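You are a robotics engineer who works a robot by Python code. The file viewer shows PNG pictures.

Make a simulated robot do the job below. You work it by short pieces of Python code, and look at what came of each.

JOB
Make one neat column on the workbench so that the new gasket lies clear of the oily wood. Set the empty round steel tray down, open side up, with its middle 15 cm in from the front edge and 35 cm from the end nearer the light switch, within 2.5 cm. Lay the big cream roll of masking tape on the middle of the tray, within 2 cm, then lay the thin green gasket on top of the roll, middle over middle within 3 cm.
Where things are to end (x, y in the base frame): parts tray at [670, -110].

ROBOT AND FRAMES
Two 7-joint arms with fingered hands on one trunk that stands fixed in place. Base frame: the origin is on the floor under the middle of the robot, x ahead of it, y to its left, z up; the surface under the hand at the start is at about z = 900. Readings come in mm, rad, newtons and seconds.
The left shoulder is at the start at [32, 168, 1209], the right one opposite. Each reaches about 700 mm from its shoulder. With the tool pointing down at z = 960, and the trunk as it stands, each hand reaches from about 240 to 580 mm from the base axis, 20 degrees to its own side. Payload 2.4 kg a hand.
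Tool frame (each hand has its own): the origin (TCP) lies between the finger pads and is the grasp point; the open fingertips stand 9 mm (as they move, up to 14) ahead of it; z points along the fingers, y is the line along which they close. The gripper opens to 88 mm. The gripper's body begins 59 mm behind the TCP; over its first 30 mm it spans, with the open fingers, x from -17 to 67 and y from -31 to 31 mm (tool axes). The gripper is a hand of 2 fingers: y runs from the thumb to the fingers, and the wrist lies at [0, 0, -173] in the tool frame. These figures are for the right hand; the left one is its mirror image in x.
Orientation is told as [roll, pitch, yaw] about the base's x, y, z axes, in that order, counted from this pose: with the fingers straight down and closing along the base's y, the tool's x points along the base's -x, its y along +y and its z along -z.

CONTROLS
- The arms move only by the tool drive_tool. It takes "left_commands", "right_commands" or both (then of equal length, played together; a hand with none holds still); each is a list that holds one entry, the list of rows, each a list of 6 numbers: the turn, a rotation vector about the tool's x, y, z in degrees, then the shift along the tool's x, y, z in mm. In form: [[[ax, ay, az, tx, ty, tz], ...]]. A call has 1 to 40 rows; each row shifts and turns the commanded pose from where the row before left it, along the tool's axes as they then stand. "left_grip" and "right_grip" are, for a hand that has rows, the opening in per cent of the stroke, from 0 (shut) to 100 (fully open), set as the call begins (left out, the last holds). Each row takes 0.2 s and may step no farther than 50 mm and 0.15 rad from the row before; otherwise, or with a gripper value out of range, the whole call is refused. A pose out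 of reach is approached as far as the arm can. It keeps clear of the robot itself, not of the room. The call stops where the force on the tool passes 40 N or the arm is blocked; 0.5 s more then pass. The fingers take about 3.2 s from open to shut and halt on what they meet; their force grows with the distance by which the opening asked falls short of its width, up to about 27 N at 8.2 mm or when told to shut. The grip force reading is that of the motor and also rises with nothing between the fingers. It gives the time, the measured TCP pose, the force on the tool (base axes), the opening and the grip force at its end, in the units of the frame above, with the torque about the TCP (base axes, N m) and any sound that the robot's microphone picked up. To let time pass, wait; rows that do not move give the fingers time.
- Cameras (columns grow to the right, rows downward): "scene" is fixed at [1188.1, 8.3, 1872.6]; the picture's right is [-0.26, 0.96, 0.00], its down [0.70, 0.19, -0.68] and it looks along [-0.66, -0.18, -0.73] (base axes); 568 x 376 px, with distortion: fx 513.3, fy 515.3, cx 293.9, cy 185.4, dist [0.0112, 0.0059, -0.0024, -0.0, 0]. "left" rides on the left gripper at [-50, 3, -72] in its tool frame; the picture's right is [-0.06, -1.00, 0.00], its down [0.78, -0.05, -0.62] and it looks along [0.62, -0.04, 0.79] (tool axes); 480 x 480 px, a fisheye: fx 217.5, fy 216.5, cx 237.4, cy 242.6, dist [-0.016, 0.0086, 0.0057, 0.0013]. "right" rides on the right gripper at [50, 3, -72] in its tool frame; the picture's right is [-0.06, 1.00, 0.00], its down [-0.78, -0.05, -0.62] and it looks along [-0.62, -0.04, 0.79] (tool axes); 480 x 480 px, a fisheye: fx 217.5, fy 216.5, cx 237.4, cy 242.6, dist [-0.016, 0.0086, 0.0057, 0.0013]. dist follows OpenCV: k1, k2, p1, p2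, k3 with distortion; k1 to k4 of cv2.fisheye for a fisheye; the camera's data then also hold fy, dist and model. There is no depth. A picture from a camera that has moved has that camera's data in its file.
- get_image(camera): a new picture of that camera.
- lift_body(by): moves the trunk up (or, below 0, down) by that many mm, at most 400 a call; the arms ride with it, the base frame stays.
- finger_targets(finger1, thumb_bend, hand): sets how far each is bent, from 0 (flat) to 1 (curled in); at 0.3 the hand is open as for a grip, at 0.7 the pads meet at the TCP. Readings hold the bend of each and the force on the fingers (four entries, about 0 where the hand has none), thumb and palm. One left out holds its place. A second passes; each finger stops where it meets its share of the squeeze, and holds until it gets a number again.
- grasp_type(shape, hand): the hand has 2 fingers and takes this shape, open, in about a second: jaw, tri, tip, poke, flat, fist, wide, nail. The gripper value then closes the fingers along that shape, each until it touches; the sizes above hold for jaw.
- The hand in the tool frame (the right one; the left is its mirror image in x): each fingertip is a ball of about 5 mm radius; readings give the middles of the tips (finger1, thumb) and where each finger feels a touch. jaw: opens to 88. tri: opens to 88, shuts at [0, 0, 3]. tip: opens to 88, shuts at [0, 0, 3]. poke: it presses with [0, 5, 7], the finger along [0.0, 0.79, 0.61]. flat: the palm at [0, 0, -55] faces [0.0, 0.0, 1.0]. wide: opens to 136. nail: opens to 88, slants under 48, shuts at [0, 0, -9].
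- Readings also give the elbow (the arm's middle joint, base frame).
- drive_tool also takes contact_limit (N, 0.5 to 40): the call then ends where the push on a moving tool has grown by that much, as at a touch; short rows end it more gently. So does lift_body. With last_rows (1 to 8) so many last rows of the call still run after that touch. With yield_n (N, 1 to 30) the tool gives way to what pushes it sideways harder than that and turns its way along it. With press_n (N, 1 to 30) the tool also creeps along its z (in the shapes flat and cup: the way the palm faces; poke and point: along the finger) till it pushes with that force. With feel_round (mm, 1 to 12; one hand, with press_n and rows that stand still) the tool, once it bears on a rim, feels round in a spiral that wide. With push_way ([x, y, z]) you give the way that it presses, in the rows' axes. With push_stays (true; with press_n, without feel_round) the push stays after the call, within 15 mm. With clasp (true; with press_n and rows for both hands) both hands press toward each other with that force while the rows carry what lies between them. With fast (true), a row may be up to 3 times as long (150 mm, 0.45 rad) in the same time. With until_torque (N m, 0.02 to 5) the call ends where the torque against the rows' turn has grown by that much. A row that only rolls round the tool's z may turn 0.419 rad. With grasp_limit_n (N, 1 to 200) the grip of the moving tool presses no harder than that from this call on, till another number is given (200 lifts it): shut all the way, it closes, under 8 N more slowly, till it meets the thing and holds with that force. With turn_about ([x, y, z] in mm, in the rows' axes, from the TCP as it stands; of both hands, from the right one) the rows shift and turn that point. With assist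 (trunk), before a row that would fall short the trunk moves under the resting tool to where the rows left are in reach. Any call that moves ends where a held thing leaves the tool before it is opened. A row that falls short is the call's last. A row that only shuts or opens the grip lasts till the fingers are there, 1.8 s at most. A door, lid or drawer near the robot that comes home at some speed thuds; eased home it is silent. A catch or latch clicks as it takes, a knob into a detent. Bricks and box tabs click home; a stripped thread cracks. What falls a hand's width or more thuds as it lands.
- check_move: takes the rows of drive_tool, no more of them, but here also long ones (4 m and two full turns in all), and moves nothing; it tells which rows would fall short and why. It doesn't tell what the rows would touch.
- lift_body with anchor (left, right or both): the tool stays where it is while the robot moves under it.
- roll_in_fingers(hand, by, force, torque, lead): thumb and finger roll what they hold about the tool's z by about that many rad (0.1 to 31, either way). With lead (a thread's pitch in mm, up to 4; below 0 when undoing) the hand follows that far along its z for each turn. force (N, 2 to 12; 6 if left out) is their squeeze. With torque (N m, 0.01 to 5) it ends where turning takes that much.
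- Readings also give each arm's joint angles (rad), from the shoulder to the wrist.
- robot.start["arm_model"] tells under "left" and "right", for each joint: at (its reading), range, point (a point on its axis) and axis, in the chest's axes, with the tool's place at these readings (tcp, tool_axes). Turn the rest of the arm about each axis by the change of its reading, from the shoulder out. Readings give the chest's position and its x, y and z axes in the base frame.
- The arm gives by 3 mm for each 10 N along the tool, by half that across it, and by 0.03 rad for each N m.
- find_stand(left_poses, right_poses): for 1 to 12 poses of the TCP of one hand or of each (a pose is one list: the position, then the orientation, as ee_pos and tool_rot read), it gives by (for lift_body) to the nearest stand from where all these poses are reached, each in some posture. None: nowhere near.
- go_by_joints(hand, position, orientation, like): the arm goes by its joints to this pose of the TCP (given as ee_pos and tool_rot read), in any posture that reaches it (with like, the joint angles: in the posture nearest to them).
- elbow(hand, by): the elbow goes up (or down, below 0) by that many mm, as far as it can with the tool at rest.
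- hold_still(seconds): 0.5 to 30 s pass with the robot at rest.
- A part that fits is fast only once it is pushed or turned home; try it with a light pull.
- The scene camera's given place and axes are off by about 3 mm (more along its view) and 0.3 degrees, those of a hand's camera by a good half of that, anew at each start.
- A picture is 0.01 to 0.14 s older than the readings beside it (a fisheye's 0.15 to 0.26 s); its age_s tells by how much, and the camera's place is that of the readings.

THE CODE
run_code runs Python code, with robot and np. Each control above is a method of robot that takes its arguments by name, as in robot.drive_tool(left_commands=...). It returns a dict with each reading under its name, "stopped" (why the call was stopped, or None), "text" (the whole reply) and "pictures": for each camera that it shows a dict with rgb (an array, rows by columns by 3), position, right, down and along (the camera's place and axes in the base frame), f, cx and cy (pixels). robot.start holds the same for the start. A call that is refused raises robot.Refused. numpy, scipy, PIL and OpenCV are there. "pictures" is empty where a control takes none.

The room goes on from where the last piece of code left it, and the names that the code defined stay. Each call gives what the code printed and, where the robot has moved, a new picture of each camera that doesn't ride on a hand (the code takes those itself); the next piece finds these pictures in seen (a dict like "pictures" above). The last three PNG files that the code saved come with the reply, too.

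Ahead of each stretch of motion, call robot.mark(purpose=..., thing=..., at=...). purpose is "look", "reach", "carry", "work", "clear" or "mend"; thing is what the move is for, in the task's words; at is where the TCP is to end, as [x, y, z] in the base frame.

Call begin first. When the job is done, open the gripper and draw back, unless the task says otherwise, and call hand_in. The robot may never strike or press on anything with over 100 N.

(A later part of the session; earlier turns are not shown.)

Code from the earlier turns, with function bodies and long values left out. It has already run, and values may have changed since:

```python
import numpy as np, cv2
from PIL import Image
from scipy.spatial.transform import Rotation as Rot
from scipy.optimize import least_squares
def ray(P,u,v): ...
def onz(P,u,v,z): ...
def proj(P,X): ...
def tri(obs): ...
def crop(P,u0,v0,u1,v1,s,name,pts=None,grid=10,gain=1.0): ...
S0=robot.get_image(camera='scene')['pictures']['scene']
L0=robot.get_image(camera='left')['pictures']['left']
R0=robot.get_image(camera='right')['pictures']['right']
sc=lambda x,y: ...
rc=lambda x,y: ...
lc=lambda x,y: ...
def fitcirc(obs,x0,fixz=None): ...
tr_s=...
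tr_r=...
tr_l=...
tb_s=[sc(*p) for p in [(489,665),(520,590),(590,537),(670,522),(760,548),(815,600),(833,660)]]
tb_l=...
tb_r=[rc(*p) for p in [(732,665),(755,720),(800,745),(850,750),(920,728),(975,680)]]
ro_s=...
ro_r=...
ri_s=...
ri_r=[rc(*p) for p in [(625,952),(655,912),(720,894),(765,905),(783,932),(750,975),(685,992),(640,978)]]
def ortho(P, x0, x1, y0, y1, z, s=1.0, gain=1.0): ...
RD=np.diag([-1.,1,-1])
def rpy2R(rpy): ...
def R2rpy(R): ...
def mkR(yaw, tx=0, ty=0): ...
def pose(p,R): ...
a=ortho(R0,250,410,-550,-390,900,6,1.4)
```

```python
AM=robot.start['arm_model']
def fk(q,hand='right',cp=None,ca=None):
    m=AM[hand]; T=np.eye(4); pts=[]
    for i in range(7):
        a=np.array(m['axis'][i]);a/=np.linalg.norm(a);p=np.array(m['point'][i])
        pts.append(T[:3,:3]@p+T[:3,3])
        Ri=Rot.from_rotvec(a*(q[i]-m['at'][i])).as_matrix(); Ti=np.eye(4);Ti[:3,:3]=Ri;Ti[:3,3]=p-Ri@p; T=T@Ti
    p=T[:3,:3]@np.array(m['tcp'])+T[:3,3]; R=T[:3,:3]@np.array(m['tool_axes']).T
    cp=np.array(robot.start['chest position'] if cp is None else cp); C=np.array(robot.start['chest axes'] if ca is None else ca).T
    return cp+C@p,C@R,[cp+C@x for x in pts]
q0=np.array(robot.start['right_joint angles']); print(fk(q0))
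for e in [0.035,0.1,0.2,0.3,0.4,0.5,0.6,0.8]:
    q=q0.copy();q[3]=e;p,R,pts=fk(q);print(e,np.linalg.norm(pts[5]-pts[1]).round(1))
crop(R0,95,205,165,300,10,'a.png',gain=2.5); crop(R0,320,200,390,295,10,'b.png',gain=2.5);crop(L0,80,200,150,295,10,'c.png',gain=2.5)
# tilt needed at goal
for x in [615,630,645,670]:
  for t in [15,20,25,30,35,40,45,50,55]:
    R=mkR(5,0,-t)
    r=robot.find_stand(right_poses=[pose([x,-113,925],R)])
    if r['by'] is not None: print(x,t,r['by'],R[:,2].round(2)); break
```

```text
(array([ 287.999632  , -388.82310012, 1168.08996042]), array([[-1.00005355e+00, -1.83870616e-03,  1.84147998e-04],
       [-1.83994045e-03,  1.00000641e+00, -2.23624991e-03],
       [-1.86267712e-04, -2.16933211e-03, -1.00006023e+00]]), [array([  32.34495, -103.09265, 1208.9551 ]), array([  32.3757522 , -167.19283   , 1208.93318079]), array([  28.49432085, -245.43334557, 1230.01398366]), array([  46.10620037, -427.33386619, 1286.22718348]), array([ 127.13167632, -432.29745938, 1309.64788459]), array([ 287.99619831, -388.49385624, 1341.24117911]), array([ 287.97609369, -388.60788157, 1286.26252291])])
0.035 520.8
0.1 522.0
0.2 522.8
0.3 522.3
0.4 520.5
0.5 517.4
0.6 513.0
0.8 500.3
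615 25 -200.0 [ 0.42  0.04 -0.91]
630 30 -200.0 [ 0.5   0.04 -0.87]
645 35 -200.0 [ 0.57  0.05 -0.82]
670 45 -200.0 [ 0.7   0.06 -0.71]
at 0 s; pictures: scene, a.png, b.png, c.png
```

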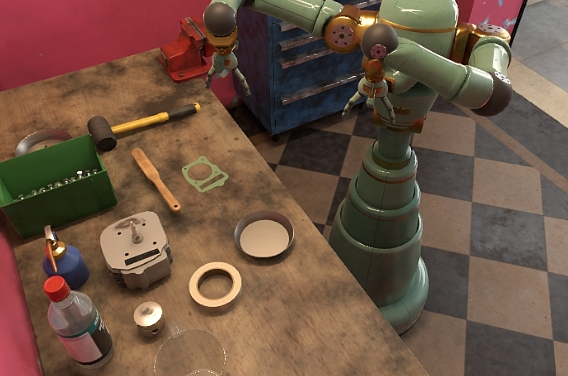

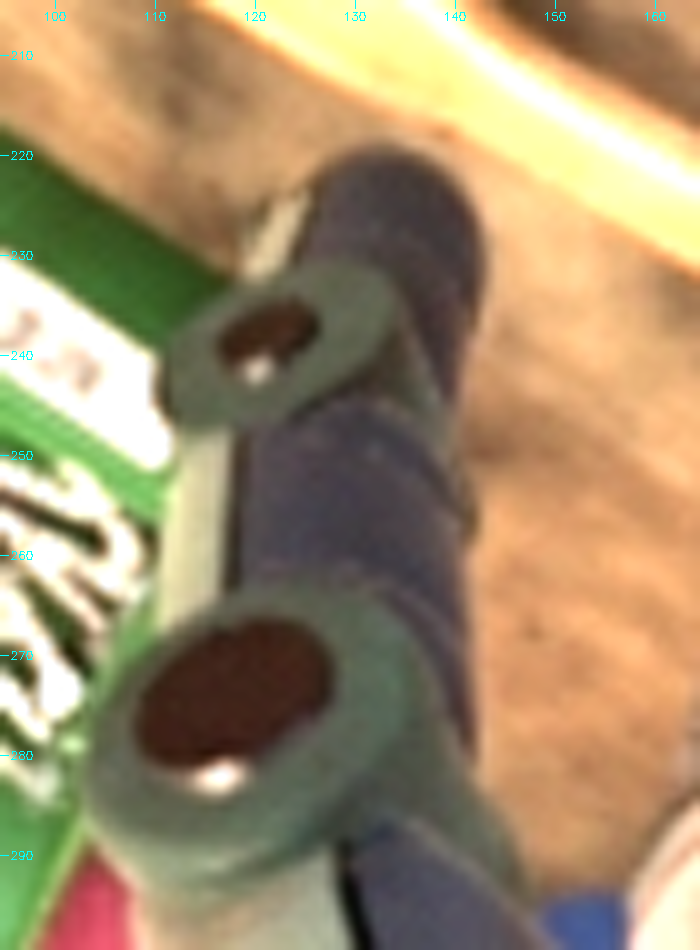

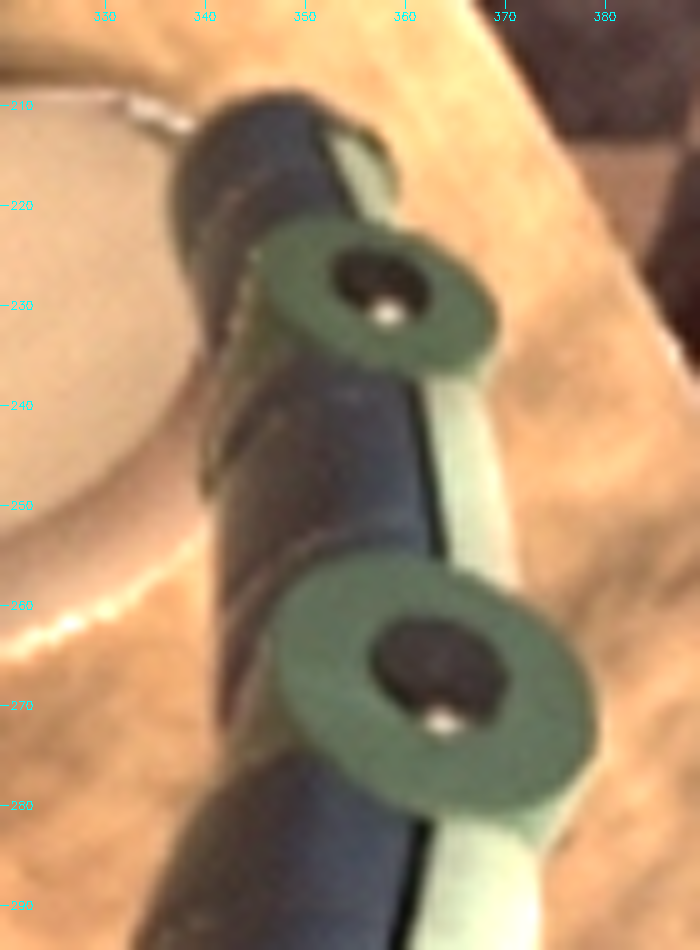

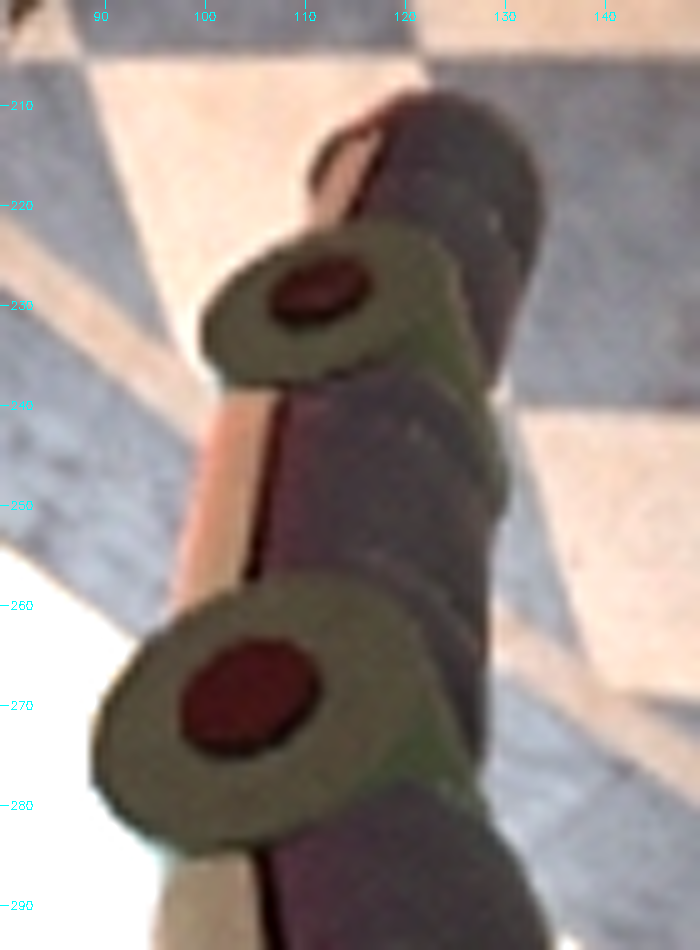

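```python
from scipy.spatial.transform import Slerp
state={'r':robot.start}
def cur(h='right'):
    r=state['r']; return np.array(r[h+'_ee_pos'],float),rpy2R(r[h+'_tool_rot'])
def dense(wps,blend=25.,rw=280.):
    # polyline through poses, corners rounded; returns dense arrays
    P=[];Q=[]
    for (p0,R0_),(p1,R1_) in zip(wps[:-1],wps[1:]):
        p0=np.array(p0,float);p1=np.array(p1,float)
        L=max(np.linalg.norm(p1-p0),rw*Rot.from_matrix(R0_.T@R1_).magnitude(),1); n=int(np.ceil(L))
        t=np.arange(n)/n; P+=list(p0+np.outer(t,p1-p0)); Q+=list(Slerp([0,1],Rot.from_matrix([R0_,R1_]))(t).as_quat())
    P.append(np.array(wps[-1][0],float));Q.append(Rot.from_matrix(wps[-1][1]).as_quat())
    P=np.array(P);Q=np.array(Q)
    for i in range(1,len(Q)):
        if Q[i]@Q[i-1]<0:Q[i]*=-1
    k=int(blend)
    if k>0 and len(wps)>2:
        A=np.hstack([P,Q]);A=np.vstack([np.repeat(A[:1],2*k,0),A,np.repeat(A[-1:],2*k,0)])
        A=np.stack([np.convolve(A[:,j],np.ones(2*k+1)/(2*k+1),'valid') for j in range(7)],1);P=A[:,:3];Q=A[:,3:]
    return P,Rot.from_quat(Q)
def plan(wps,h='right',v=40.,w=0.135,n=None,blend=25.,start=None):
    wps=[start or cur(h)]+list(wps); P,R=dense(wps,blend)
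    ds=np.maximum(np.linalg.norm(np.diff(P,axis=0),axis=1)/v,(R[:-1].inv()*R[1:]).magnitude()/w)+1e-9
    s=np.r_[0,np.cumsum(ds)]
    if n is None: n=int(np.ceil(s[-1]+1.6))
    wt=np.array([min(1,(i+1)/2.5,(n-i)/2.5) for i in range(n)]); t=np.r_[0,np.cumsum(wt)]/wt.sum()*s[-1]; t=np.clip(t,0,s[-1])
    Ps=np.stack([np.interp(t,s,P[:,j]) for j in range(3)],1); Rs=Slerp(s,R)(t)
    rows=[[float(x) for x in np.r_[np.degrees((Rs[i].inv()*Rs[i+1]).as_rotvec()),Rs[i].inv().apply(Ps[i+1]-Ps[i])]] for i in range(n)]
    return rows
def show(r,h='right'):
    state['r']=r
    print('t',r['time_s'],'stopped:',r['stopped'])
    for k in ['ee_pos','tool_rot','ft_force','torque','width','grip_force','finger forces','fingertips','joint angles','elbow']: print(' ',k,r.get(h+'_'+k))
    print('  chest',r.get('chest position'))
    for l in r['text'].split('\n'):
        if not any(l.startswith(x) for x in ['left_','time_s','chest','trunk']) and l.split(':')[0] not in [h+'_'+k for k in ['ee_pos','tool_rot','ft_force','torque','width','grip_force','finger forces','fingertips','joint angles','elbow']]: print('  >',l)
def az(a): return np.array([np.cos(np.radians(a)),np.sin(np.radians(a)),0])
ZB=899.5
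Rt=mkR(-88,-28); print(Rt.round(2))
Rr=mkR(-172,0,45); print(Rr.round(2))
ps=[pose(np.array([493,-251,915])-66*az(2),Rt),pose(np.array([668,-111,915])-66*az(2),Rt),pose(np.array([650,-313,917])+47*az(98),Rr),pose(np.array([668,-111,920])+47*az(116),mkR(-154,0,45)),pose(np.array([668,-111,960])+47*az(116),mkR(-154,0,45)),pose([300,-512,900],mkR(-35)),pose([618,-115,927],mkR(-85,-25))]
for p in ps: print(np.round(p,2),robot.find_stand(right_poses=[p])['text'])
print(robot.find_stand(right_poses=ps)['text'])
print(robot.check_move(right_commands=[[[0,0,90,-900,0,0]]])['text'])
print(robot.check_move(right_commands=[[[0,0,0,-900,0,0],[0,0,90,0,0,0]]])['text'])
print(robot.check_move(right_commands=[[[0,0,90,0,0,0],[0,0,0,-900,0,0]]])['text'])
# finger joints in the tool frame
p,R=cur()
for uv,xx in [((357.5,228.5),6),((363,268.5),7),((347,219),0),((359,218),0),((356,212.5),0)]:
    o,d=ray(R0,*uv);o=R.T@(o-p);d=R.T@d;print(uv,(o+d*(xx-o[0])/d[0]).round(1))
```

```text
[[-0.03  0.88  0.47]
 [ 1.    0.03  0.02]
 [ 0.    0.47 -0.88]]
[[ 0.7   0.14  0.7 ]
 [ 0.1  -0.99  0.1 ]
 [ 0.71  0.   -0.71]]
[ 4.2704e+02 -2.5330e+02  9.1500e+02  4.9000e-01  0.0000e+00 -1.5400e+00] by: 0.0
[ 6.0204e+02 -1.1330e+02  9.1500e+02  4.9000e-01  0.0000e+00 -1.5400e+00] by: -200.0
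[ 6.4346e+02 -2.6646e+02  9.1700e+02  0.0000e+00  7.9000e-01 -3.0000e+00] by: -200.0
[ 6.474e+02 -6.876e+01  9.200e+02  0.000e+00  7.900e-01 -2.690e+00] by: -200.0
[ 6.474e+02 -6.876e+01  9.600e+02  0.000e+00  7.900e-01 -2.690e+00] by: -200.0
[ 3.00e+02 -5.12e+02  9.00e+02  0.00e+00  0.00e+00 -6.10e-01] by: -200.0
[ 6.18e+02 -1.15e+02  9.27e+02  4.40e-01  0.00e+00 -1.48e+00] by: -200.0
by: -200.0
right hand would fall short: row 1 (row 1: joint 1, 2 at its end (1 is at the shoulder); short by 700.0 mm and 1.222 rad; no clear posture reaches the last pose from here; with assist the robot looks for a place from which the rows are in reach)
right fingertips at the last pose, as now bent (base frame): [[1239.0, -389.0, 1163.0], [1141.0, -389.0, 1164.0]]
right hand would fall short: row 1, 2 (row 1: joint 1, 2 at its end (1 is at the shoulder); short by 700.0 mm and 0.0 rad; no clear posture reaches the last pose from here; with assist the robot looks for a place from which the rows are in reach)
right fingertips at the last pose, as now bent (base frame): [[1239.0, -389.0, 1163.0], [1141.0, -389.0, 1164.0]]
right hand would fall short: row 2 (row 2: the arm is stretched; short by 688.0 mm and 0.0 rad; no clear posture reaches the last pose from here; with assist the robot looks for a place from which the rows are in reach)
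right fingertips at the last pose, as now bent (base frame): [[340.0, -1290.0, 1164.0], [242.0, -1290.0, 1165.0]]
(357.5, 228.5) [  6.   47.  -11.8]
(363, 268.5) [  7.   38.5 -33.4]
(347, 219) [-0.  50.9  4.2]
(359, 218) [ 0.  57.9  4.9]
(356, 212.5) [ 0.  58.7  9.9]
at 0 s; pictures: scene
```

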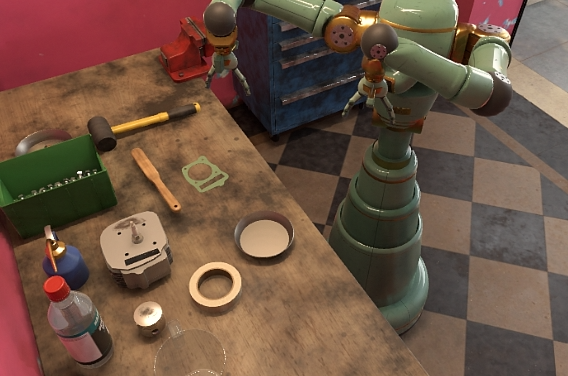

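```python
tc=np.array([493.5,-251,0]); g=tc+[0,0,915]-66*az(2)
robot.mark(purpose='reach',thing='round steel tray',at=[float(x) for x in g])
r=robot.lift_body(by=-165); show(r); print(r['left_ee_pos'],r['chest axes'])
pre=g-55*Rt[:,2]
rows=plan([(pre,Rt)]); pl,Rl=cur('left'); lrows=plan([([335,170,1010],Rl)],'left',n=len(rows))
print(len(rows),robot.check_move(right_commands=[rows],left_commands=[lrows])['text'])
```

```text
t 2.6 stopped: None
  ee_pos [289.8, -391.5, 1002.4]
  tool_rot [-0.001, 0.001, 0.002]
  ft_force [-0.3, 0.0, -0.7]
  torque [0.0, 0.02, 0.05]
  width 87.9
  grip_force 0.0
  finger forces [0.1, 0.0, 0.0, 0.0, 0.0, 0.0]
  fingertips [[0.0, 48.8, 4.1], [0.1, -50.8, 3.1]]
  joint angles [0.67, 1.7, -0.12, 1.885, 1.819, -1.93, -1.257]
  elbow [58.4, -438.1, 1083.3]
  chest [36.3, -1.6, 1043.3]
  > right_shape: jaw
  > right_bend: [0.3, 0.3]
[353.3, -55.7, 1038.6] [[0.9909, 0.0002, -0.1346], [0.0, 1.0, 0.0018], [0.1346, -0.0018, 0.9909]]
14 every row is in reach
left fingertips at the last pose, as now bent (base frame): [[334.0, 219.0, 1007.0], [334.0, 120.0, 1007.0]]
right fingertips at the last pose, as now bent (base frame): [[447.0, -251.0, 983.0], [359.0, -255.0, 937.0]]
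at 3 s; pictures: scene
```

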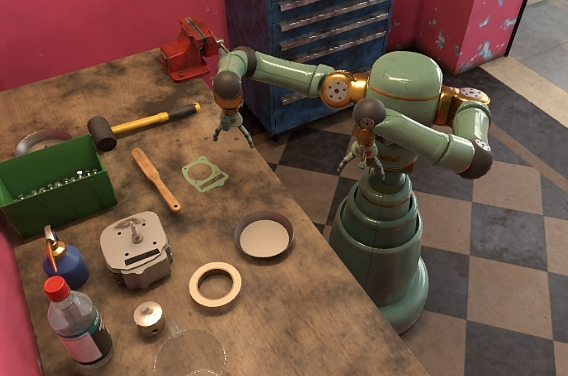

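```python
R1=robot.get_image(camera='right')['pictures']['right']
L1=robot.get_image(camera='left')['pictures']['left']
r=robot.drive_tool(right_commands=[rows],left_commands=[lrows],right_grip=20); show(r)
print('aim',pre,R2rpy(Rt))
R2=robot.get_image(camera='right')['pictures']['right']
def circ(c,rad,z,n=60): 
    t=np.linspace(0,2*np.pi,n,endpoint=False); return np.stack([c[0]+rad*np.cos(t),c[1]+rad*np.sin(t),np.full(n,z)],1)
crop(R2,0,0,480,480,2,'a.png',pts=proj(R2,np.vstack([circ(tc,70.3,922.5),circ(tc,58.6,900.5)])),grid=20,gain=1.4)
crop(R1,0,0,480,480,2,'b.png',grid=20,gain=1.4)
```

```text
t 6.5 stopped: None
  ee_pos [400.8, -253.4, 963.9]
  tool_rot [0.485, -0.003, -1.533]
  ft_force [-0.4, -0.8, 0.2]
  torque [-0.01, 0.0, 0.0]
  width 18.2
  grip_force 0.0
  finger forces [0.0, 0.1, 0.0, 0.0, 0.0, 0.1]
  fingertips [[-0.7, 14.2, 3.1], [-0.1, -15.3, 2.6]]
  joint angles [-0.12, 2.135, 0.291, 2.183, 1.651, -0.902, 0.84]
  elbow [115.4, -393.7, 1181.3]
  chest [35.7, -0.6, 1044.3]
  > right_shape: jaw
  > right_bend: [0.62, 0.61]
  > left joints allow a turn about the tool's z of: [2.618, -3.491]
  > right joints allow a turn about the tool's z of: [2.269, -3.84]
aim [ 401.73499888 -254.20450445  963.56211761] [ 0.48869219  0.         -1.53588974]
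at 7 s; pictures: scene, a.png, b.png
```

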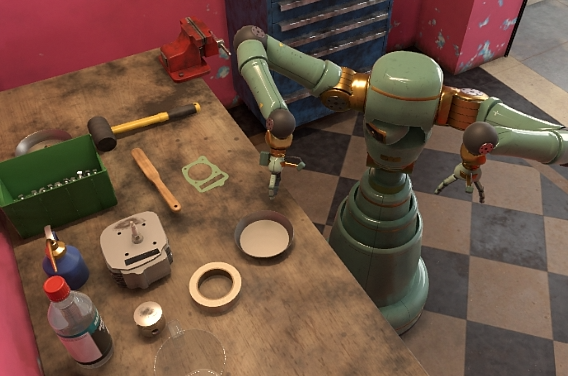

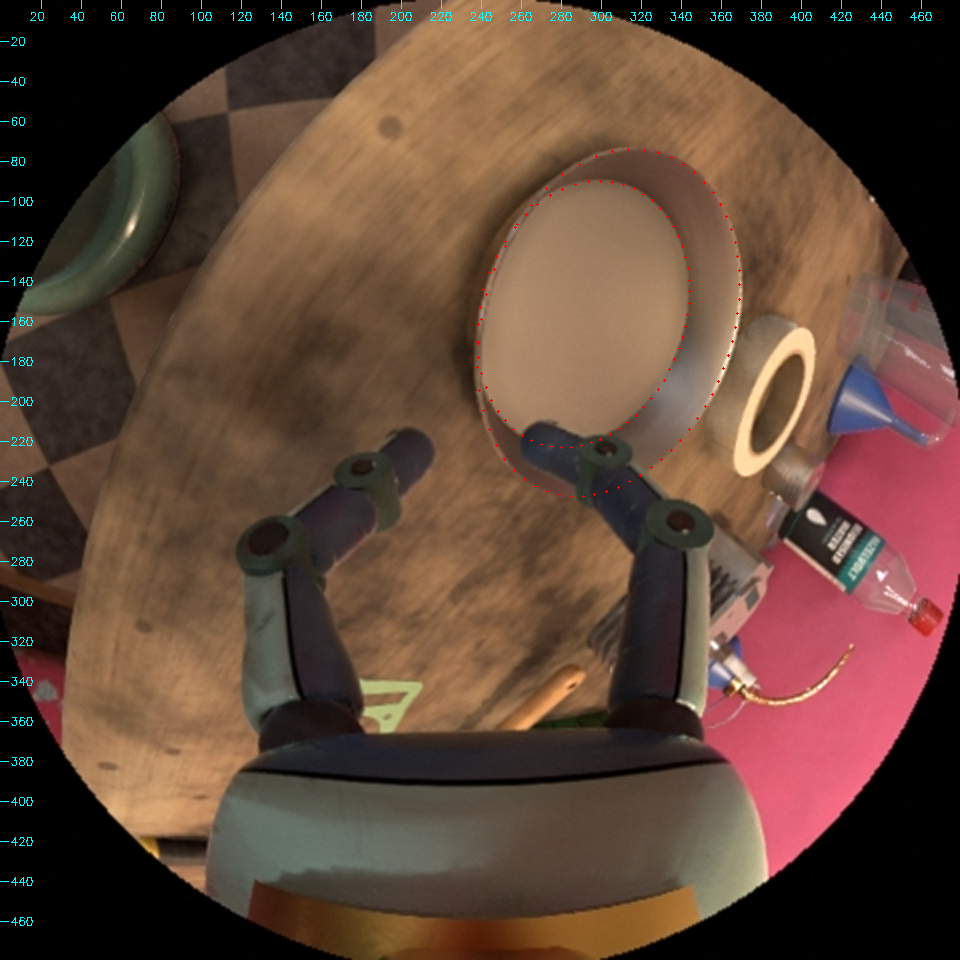

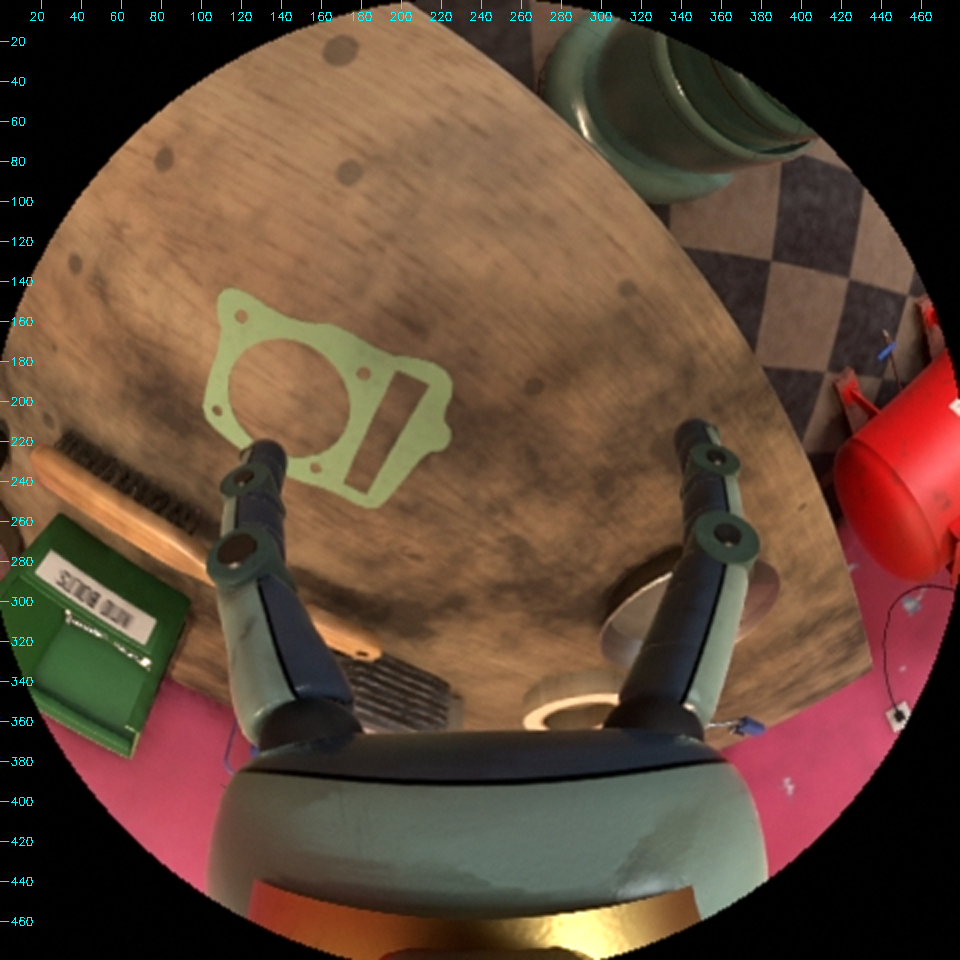

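```python
g=tc+[0,0,916.5]-67.8*az(2)
robot.mark(purpose='reach',thing='round steel tray',at=[float(x) for x in g])
r=robot.drive_tool(right_commands=[plan([(g,Rt)],v=16)],right_grip=15); show(r)
R3=robot.get_image(camera='right')['pictures']['right']
crop(R3,120,60,420,360,3,'a.png',grid=20,gain=1.4)
if r['stopped'] is None and np.linalg.norm(r['right_ft_force'])<4:
    r=robot.drive_tool(right_commands=[[[0]*6]],right_grip=0); show(r)
    R4=robot.get_image(camera='right')['pictures']['right']
    crop(R4,0,0,480,480,2,'b.png',grid=20,gain=1.4)
```

```text
t 7.8 stopped: None
  ee_pos [426.5, -254.0, 916.1]
  tool_rot [0.491, 0.002, -1.533]
  ft_force [0.3, 0.8, 0.3]
  torque [0.0, -0.01, -0.03]
  width 14.3
  grip_force 0.0
  finger forces [0.0, 0.1, 0.1, 0.0, 0.1, 0.0]
  fingertips [[-0.1, 12.2, 2.3], [-0.3, -12.8, 3.1]]
  joint angles [-0.353, 2.192, 0.312, 2.115, 1.499, -0.744, 0.942]
  elbow [152.0, -382.7, 1176.5]
  chest [36.1, -0.6, 1044.3]
  > right_shape: jaw
  > right_bend: [0.64, 0.63]
  > right joints allow a turn about the tool's z of: [2.094, -3.84]
t 8.9 stopped: None
  ee_pos [426.4, -254.1, 916.2]
  tool_rot [0.491, 0.003, -1.532]
  ft_force [-1.2, 0.2, -0.2]
  torque [0.01, 0.01, 0.02]
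  width 1.4
  grip_force 27.5
  finger forces [12.7, 0.1, 0.0, 0.0, 12.9, 0.1]
  fingertips [[-0.1, 4.0, 3.5], [-0.5, -4.1, 1.5]]
  joint angles [-0.353, 2.19, 0.312, 2.115, 1.499, -0.744, 0.941]
  elbow [152.0, -382.7, 1176.5]
  chest [36.1, -0.6, 1044.3]
  > right_mean force: [-0.12, -0.05, 0.05]
  > right_shape: jaw
  > right_bend: [0.71, 0.7]
  > right_touch: [[0.4, 1.9, 1.7], [-0.1, -0.7, 2.4]]
  > right joints allow a turn about the tool's z of: [2.094, -3.84]
at 9 s; pictures: scene, a.png, b.png
```

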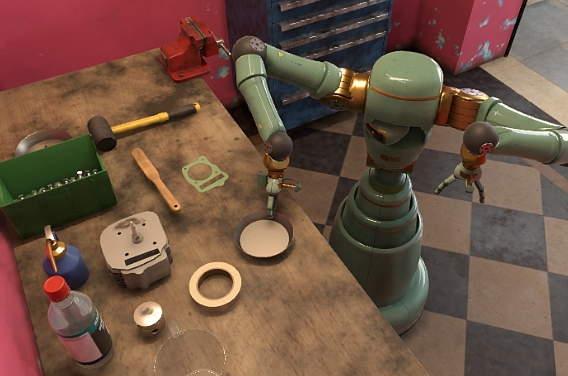

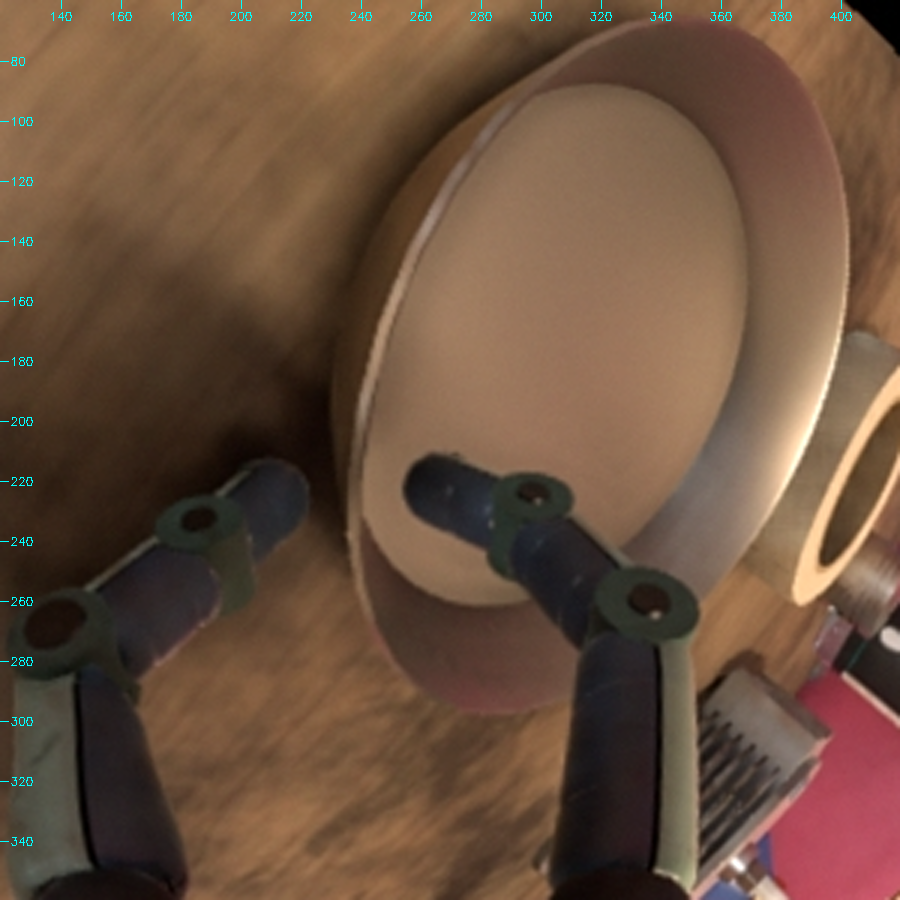

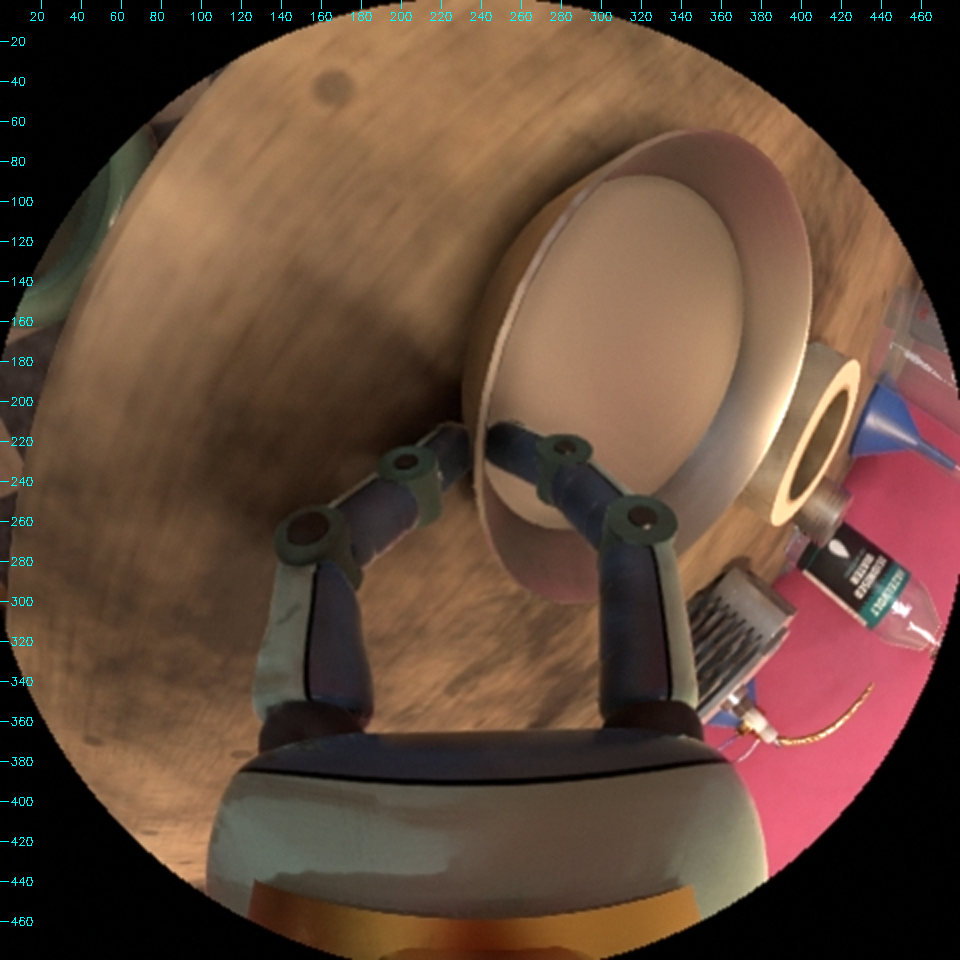

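```python
goal=np.array([668,-110.5,0]); gg=goal+[0,0,916.5]-67.5*az(2)
robot.mark(purpose='carry',thing='round steel tray',at=[float(x) for x in gg])
r=robot.drive_tool(right_commands=[plan([(g+[4,5,42],Rt)],v=12)]); show(r)
R5=robot.get_image(camera='right')['pictures']['right']
crop(R5,0,0,480,480,2,'b.png',grid=20,gain=1.4)
S=robot.get_image(camera='scene')['pictures']['scene'];crop(S,170,145,330,325,6,'a.png')
```

```text
t 10.6 stopped: None
  ee_pos [428.6, -247.5, 958.4]
  tool_rot [0.489, 0.0, -1.54]
  ft_force [0.6, -0.2, -0.4]
  torque [0.01, 0.07, 0.01]
  width 2.0
  grip_force 27.5
  finger forces [26.0, 0.0, 0.0, 0.0, 26.0, 0.0]
  fingertips [[-0.4, 5.8, 3.2], [0.6, -1.8, 0.0]]
  joint angles [-0.267, 2.215, 0.372, 2.077, 1.672, -0.841, 0.841]
  elbow [143.0, -377.9, 1188.0]
  chest [36.0, -0.6, 1044.3]
  > right_shape: jaw
  > right_bend: [0.7, 0.72]
  > right_touch: [[-1.2, 3.1, 2.2], [-0.1, -0.2, 2.5]]
  > right joints allow a turn about the tool's z of: [2.269, -3.84]
at 11 s; pictures: scene, b.png, a.png
```

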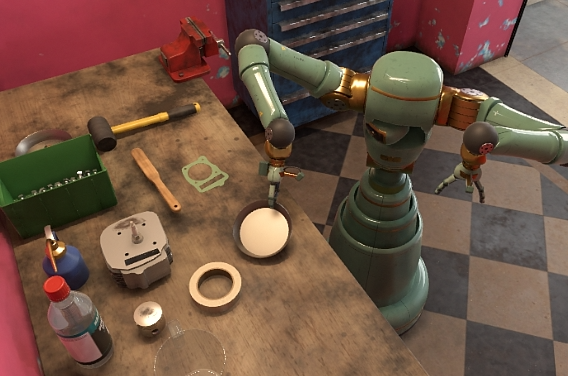

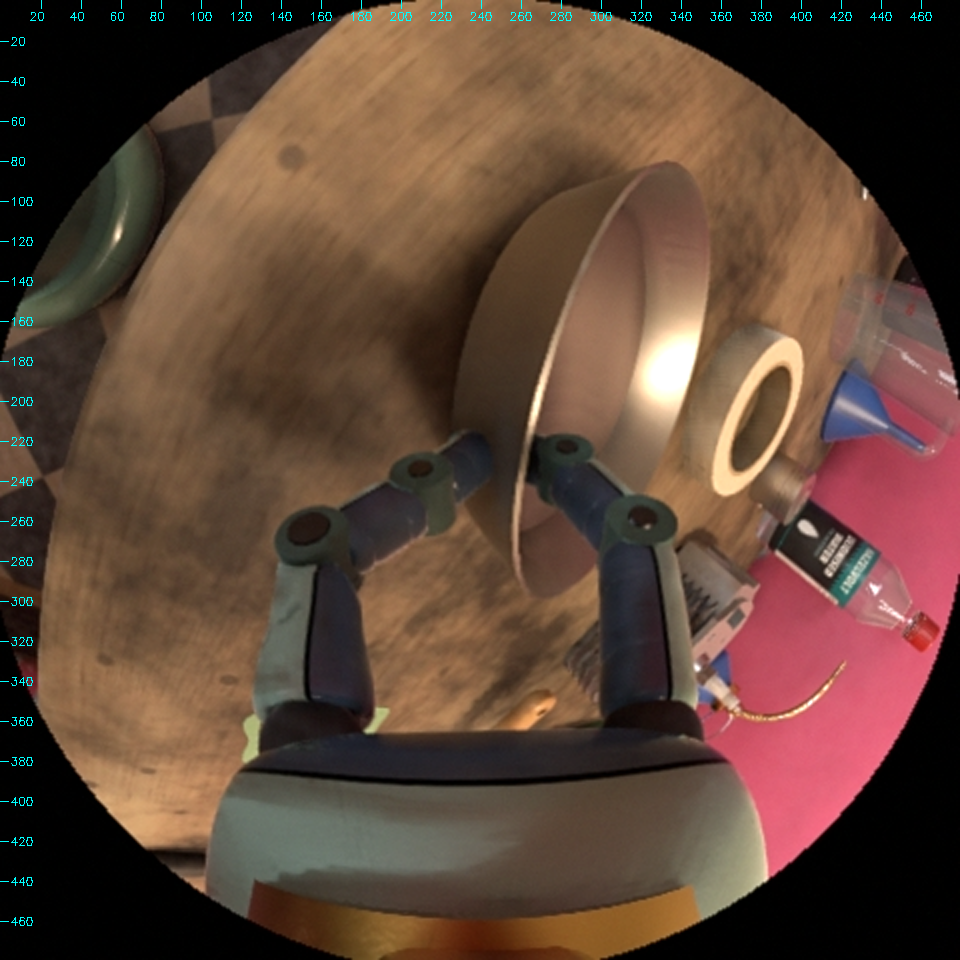

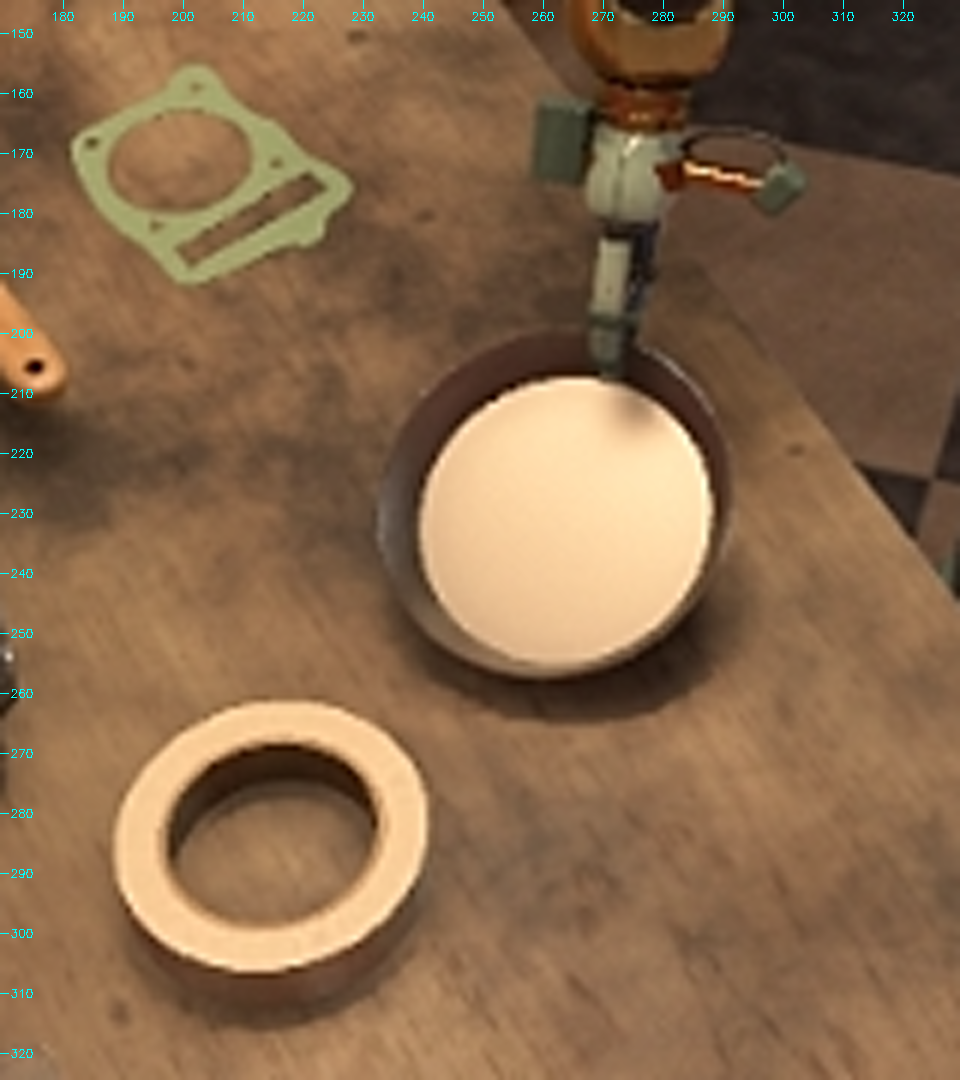

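```python
Rt2=mkR(-88,-44)
rows=plan([(g+[16,18,66],Rt2),(gg+[0,0,60],Rt2)],v=26,w=0.1,blend=20)
c=robot.check_move(right_commands=[rows]);print(len(rows),c['text'])
if 'every row' in c['text']:
    r=robot.drive_tool(right_commands=[rows]); show(r)
    R6=robot.get_image(camera='right')['pictures']['right']
    crop(R6,0,0,480,480,2,'b.png',grid=20,gain=1.4)
    S6=robot.get_image(camera='scene')['pictures']['scene'];crop(S6,250,230,390,376,6,'a.png')
```

```text
12 right hand would fall short: row 12 (row 12: joint 1, 2 at its end (1 is at the shoulder); short by 12.0 mm and 0.0 rad; another posture of the arm reaches the last pose; with assist the robot looks for a place from which the rows are in reach)
right fingertips at the last pose, as now bent (base frame): [[608.0, -113.0, 978.0], [602.0, -113.0, 976.0]]
at 11 s; pictures: scene
```

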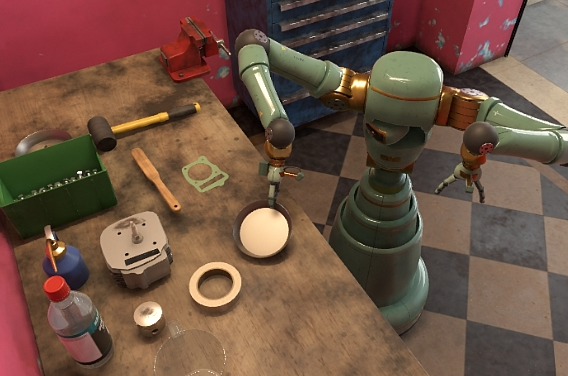

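```python
rng_=np.array(AM['right']['range'])
def FK(q): 
    r=state['r']; return fk(q,'right',r['chest position'],r['chest axes'])
def IK(p,R,qi,q1=None):
    def res(q):
        pp,RR,_=FK(q); e=np.r_[pp-p,200*Rot.from_matrix(R.T@RR).as_rotvec(),0.05*(q-qi)]
        return e if q1 is None else np.r_[e,100*(q[0]-q1)]
    s=least_squares(res,np.clip(qi,rng_[:,0]+.01,rng_[:,1]-.01),bounds=(rng_[:,0],rng_[:,1])); return s.x,np.linalg.norm(s.fun[:6])
def jpath(qa,qb,n=11,pr=True):
    out=[]
    for t in np.linspace(0,1,n):
        p,R,pts=FK(qa+(qb-qa)*t); out.append((p,R,pts[3]))
        if pr: print(round(t,2),p.round(0),np.degrees(R2rpy(R)).round(0),'elbow',pts[3].round(0))
    return out
qa=np.array(state['r']['right_joint angles']); print(FK(qa)[0],cur()[0])
for q1 in [1.0,1.4,1.8,2.2]:
    qb,e=IK(gg+[0,0,80],Rt2,np.array([q1,0.5,-1.3,1.2,1.6,-0.8,0.8]),q1); print(q1,qb.round(2),round(e,1)); jpath(qa,qb,9)
```

```text
[ 426.61003401 -245.70731857  961.85190166] [ 428.6 -247.5  958.4]
1.0 [ 1.18 -0.15  0.    1.44 -0.12 -1.68 -0.  ] 9.2
0.0 [ 427. -246.  962.] [ 28.  -0. -88.] elbow [ 142. -376. 1190.]
0.12 [ 443. -327. 1000.] [ 41.  -1. -94.] elbow [ 100. -417. 1136.]
0.25 [ 446. -398. 1006.] [  49.   -0. -101.] elbow [  80. -436. 1064.]
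0.38 [ 451. -442.  984.] [  53.    2. -106.] elbow [  87. -430.  989.]
0.5 [ 471. -448.  946.] [  53.    4. -110.] elbow [ 120. -401.  925.]
0.62 [ 509. -412.  914.] [  51.    6. -110.] elbow [ 171. -351.  883.]
0.75 [ 554. -336.  907.] [  48.    7. -106.] elbow [ 227. -285.  872.]
0.88 [ 589. -232.  933.] [ 46.   5. -98.] elbow [ 273. -208.  890.]
1.0 [ 596. -113.  991.] [ 46.   0. -88.] elbow [ 297. -127.  932.]
1.4 [ 1.4   0.34 -0.71  1.37  0.58 -1.56  0.54] 0.0
0.0 [ 427. -246.  962.] [ 28.  -0. -88.] elbow [ 142. -376. 1190.]
0.12 [ 434. -330.  986.] [ 36.   2. -98.] elbow [ 100. -411. 1149.]
0.25 [ 433. -392.  980.] [  40.    6. -107.] elbow [  79. -432. 1093.]
0.38 [ 440. -421.  952.] [  40.   10. -111.] elbow [  83. -436. 1032.]
0.5 [ 464. -413.  918.] [  39.   14. -113.] elbow [ 112. -424.  979.]
0.62 [ 505. -368.  898.] [  37.   15. -110.] elbow [ 160. -395.  944.]
0.75 [ 549. -297.  903.] [  37.   14. -104.] elbow [ 216. -353.  933.]
0.88 [ 585. -208.  938.] [ 40.   9. -96.] elbow [ 269. -300.  948.]
1.0 [ 601. -113.  996.] [ 44.   0. -88.] elbow [ 308. -238.  985.]
1.8 [ 1.8   0.54 -1.43  1.37  1.06 -1.24  0.85] 0.0
0.0 [ 427. -246.  962.] [ 28.  -0. -88.] elbow [ 142. -376. 1190.]
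0.12 [ 428. -333.  979.] [  34.    5. -102.] elbow [  96. -410. 1155.]
0.25 [ 424. -389.  964.] [  35.   13. -111.] elbow [  73. -430. 1104.]
0.38 [ 434. -403.  930.] [  33.   20. -116.] elbow [  78. -437. 1049.]
0.5 [ 464. -377.  898.] [  30.   25. -116.] elbow [ 111. -429. 1004.]
0.62 [ 506. -321.  885.] [  30.   26. -112.] elbow [ 161. -407.  981.]
0.75 [ 548. -248.  899.] [  32.   23. -103.] elbow [ 218. -374.  986.]
0.88 [ 581. -175.  938.] [ 37.  14. -94.] elbow [ 267. -331. 1018.]
1.0 [ 601. -113.  996.] [ 44.   0. -88.] elbow [ 297. -281. 1070.]
2.2 [ 2.2   0.47 -2.1   1.37  1.44 -0.87  0.99] 0.0
0.0 [ 427. -246.  962.] [ 28.  -0. -88.] elbow [ 142. -376. 1190.]
0.12 [ 423. -337.  970.] [  33.    9. -105.] elbow [  90. -412. 1153.]
0.25 [ 419. -381.  942.] [  31.   21. -115.] elbow [  68. -432. 1097.]
0.38 [ 436. -371.  899.] [  26.   31. -120.] elbow [  81. -436. 1040.]
0.5 [ 473. -317.  869.] [  21.   37. -120.] elbow [ 125. -425. 1001.]
0.62 [ 513. -241.  866.] [  21.   38. -112.] elbow [ 184. -399.  994.]
0.75 [ 546. -168.  886.] [  26.   32. -100.] elbow [ 240. -362. 1023.]
0.88 [ 574. -123.  926.] [ 34.  18. -91.] elbow [ 276. -316. 1079.]
1.0 [ 601. -113.  997.] [ 44.   0. -88.] elbow [ 281. -266. 1151.]
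at 11 s; pictures: none, as the robot has not moved
```

```python
M=np.array([415,-258,1015.])
qm,e=IK(M,Rt2,qa); print(qm.round(2),e)
for N in [[430,-250,1025],[460,-225,1025]]:
  for q1 in [1.0,1.25,1.5]:
    qb,e=IK(np.array(N,float),Rt2,np.array([q1,1.0,-0.8,2.2,1.2,-1.2,0.8]),q1); print(N,q1,qb.round(2),round(e,1)); jpath(qm,qb,7)
```

```text
[ 0.03  2.01  0.29  2.23  1.42 -0.88  0.94] 1.55110040263682e-05
[430, -250, 1025] 1.0 [ 1.    0.78 -0.11  2.17  0.91 -1.99  0.51] 0.0
0.0 [ 415. -258. 1015.] [ 44.   0. -88.] elbow [  91. -407. 1162.]
0.17 [ 409. -298. 1022.] [ 46.  -0. -93.] elbow [  75. -428. 1113.]
0.33 [ 405. -322. 1019.] [ 47.   0. -96.] elbow [  76. -436. 1061.]
0.5 [ 406. -327. 1012.] [ 47.   1. -97.] elbow [  95. -433. 1011.]
0.67 [ 413. -315. 1008.] [ 46.   2. -96.] elbow [ 128. -417.  971.]
0.83 [ 422. -289. 1011.] [ 45.   2. -93.] elbow [ 171. -391.  946.]
1.0 [ 430. -250. 1025.] [ 44.   0. -88.] elbow [ 219. -354.  938.]
[430, -250, 1025] 1.25 [ 1.25  1.17 -0.58  2.17  1.17 -1.6   0.74] 0.0
0.0 [ 415. -258. 1015.] [ 44.   0. -88.] elbow [  91. -407. 1162.]
0.17 [ 407. -296. 1020.] [ 45.   1. -94.] elbow [  71. -423. 1129.]
0.33 [ 402. -317. 1017.] [ 45.   3. -97.] elbow [  66. -433. 1093.]
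0.5 [ 403. -319. 1010.] [ 45.   5. -98.] elbow [  75. -437. 1058.]
0.67 [ 410. -307. 1007.] [ 44.   5. -96.] elbow [  98. -434. 1030.]
0.83 [ 420. -282. 1012.] [ 44.   4. -93.] elbow [ 131. -425. 1014.]
1.0 [ 430. -250. 1025.] [ 44.   0. -88.] elbow [ 169. -410. 1012.]
[430, -250, 1025] 1.5 [ 1.5   1.27 -0.89  2.17  1.23 -1.48  0.79] 0.0
0.0 [ 415. -258. 1015.] [ 44.   0. -88.] elbow [  91. -407. 1162.]
0.17 [ 405. -299. 1020.] [ 45.   2. -95.] elbow [  67. -422. 1133.]
0.33 [ 399. -320. 1015.] [ 45.   4. -98.] elbow [  59. -432. 1099.]
0.5 [ 401. -321. 1008.] [ 45.   6. -99.] elbow [  67. -436. 1067.]
0.67 [ 409. -306. 1005.] [ 44.   7. -97.] elbow [  89. -435. 1044.]
0.83 [ 420. -281. 1011.] [ 44.   5. -93.] elbow [ 120. -429. 1034.]
1.0 [ 430. -250. 1025.] [ 44.   0. -88.] elbow [ 155. -418. 1040.]
[460, -225, 1025] 1.0 [ 1.05  0.62 -0.16  2.08  0.74 -2.01  0.45] 3.7
0.0 [ 415. -258. 1015.] [ 44.   0. -88.] elbow [  91. -407. 1162.]
0.17 [ 413. -305. 1022.] [ 47.  -0. -94.] elbow [  75. -429. 1106.]
0.33 [ 413. -332. 1016.] [ 49.   0. -97.] elbow [  80. -437. 1047.]
0.5 [ 420. -336. 1005.] [ 48.   2. -99.] elbow [ 104. -428.  992.]
0.67 [ 434. -317.  998.] [ 47.   2. -97.] elbow [ 145. -405.  951.]
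0.83 [ 449. -279. 1003.] [ 46.   2. -94.] elbow [ 195. -368.  929.]
1.0 [ 460. -226. 1023.] [ 45.   0. -88.] elbow [ 246. -319.  929.]
[460, -225, 1025] 1.25 [ 1.25  0.95 -0.55  2.07  1.02 -1.73  0.71] 0.0
0.0 [ 415. -258. 1015.] [ 44.   0. -88.] elbow [  91. -407. 1162.]
0.17 [ 410. -303. 1019.] [ 46.   2. -95.] elbow [  72. -426. 1120.]
0.33 [ 409. -326. 1012.] [ 46.   4. -99.] elbow [  72. -435. 1074.]
0.5 [ 416. -327. 1002.] [  45.    6. -100.] elbow [  90. -435. 1032.]
0.67 [ 430. -307.  997.] [ 44.   6. -98.] elbow [ 124. -425. 1001.]
0.83 [ 447. -271. 1004.] [ 44.   5. -93.] elbow [ 168. -406.  986.]
1.0 [ 460. -225. 1025.] [ 44.   0. -88.] elbow [ 215. -377.  990.]
[460, -225, 1025] 1.5 [ 1.5   1.1  -0.89  2.07  1.14 -1.54  0.81] 0.0
0.0 [ 415. -258. 1015.] [ 44.   0. -88.] elbow [  91. -407. 1162.]
0.17 [ 409. -305. 1018.] [ 46.   3. -96.] elbow [  68. -425. 1125.]
0.33 [ 407. -326. 1010.] [  45.    6. -100.] elbow [  65. -434. 1085.]
0.5 [ 414. -324. 1000.] [  44.    9. -100.] elbow [  81. -436. 1048.]
0.67 [ 429. -302.  996.] [ 43.   9. -98.] elbow [ 113. -431. 1024.]
0.83 [ 446. -266. 1004.] [ 43.   6. -93.] elbow [ 154. -417. 1018.]
1.0 [ 460. -225. 1025.] [ 44.   0. -88.] elbow [ 195. -397. 1031.]
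at 11 s; pictures: none, as the robot has not moved
```

```python
M=np.array([426,-250,1015.])
r=robot.drive_tool(right_commands=[plan([(M,Rt2)],v=20,w=0.08)]); show(r)
R6=robot.get_image(camera='right')['pictures']['right']
crop(R6,0,0,480,480,2,'b.png',grid=20,gain=1.4)
qm=np.array(r['right_joint angles']); N=np.array([465,-222,1025.])
qb,e=IK(N,Rt2,np.array([1.55,1.0,-0.8,2.2,1.2,-1.2,0.8]),1.55); print(qb.round(2),round(e,1)); _=jpath(qm,qb,7)
```

```text
t 12.3 stopped: None
  ee_pos [427.9, -249.4, 1013.9]
  tool_rot [0.771, 0.001, -1.542]
  ft_force [1.5, 0.4, -1.8]
  torque [0.0, 0.05, 0.02]
  width 2.0
  grip_force 26.6
  finger forces [25.9, 0.0, 0.0, 0.0, 26.2, 0.1]
  fingertips [[-0.4, 5.8, 3.2], [0.6, -1.8, 0.0]]
  joint angles [-0.03, 2.103, 0.314, 2.213, 1.419, -0.822, 1.005]
  elbow [101.3, -398.0, 1182.4]
  chest [35.8, -0.6, 1044.3]
  > right_shape: jaw
  > right_bend: [0.7, 0.71]
  > right_touch: [[-0.2, 4.0, 2.8], [0.1, 0.7, 3.4]]
  > right joints allow a turn about the tool's z of: [1.92, -4.014]
[ 1.55  1.09 -0.96  2.05  1.14 -1.52  0.82] 0.0
0.0 [ 424. -247. 1017.] [ 44.  -0. -88.] elbow [ 101. -395. 1181.]
0.17 [ 415. -307. 1025.] [ 47.   3. -97.] elbow [  69. -418. 1144.]
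0.33 [ 409. -337. 1016.] [  46.    7. -102.] elbow [  60. -432. 1099.]
0.5 [ 415. -336. 1001.] [  45.   10. -103.] elbow [  74. -437. 1057.]
0.67 [ 431. -311.  995.] [  44.   10. -100.] elbow [ 108. -432. 1029.]
0.83 [ 450. -270. 1002.] [ 43.   7. -94.] elbow [ 152. -418. 1021.]
1.0 [ 465. -222. 1025.] [ 44.   0. -88.] elbow [ 198. -396. 1037.]
at 12 s; pictures: scene, b.png
```

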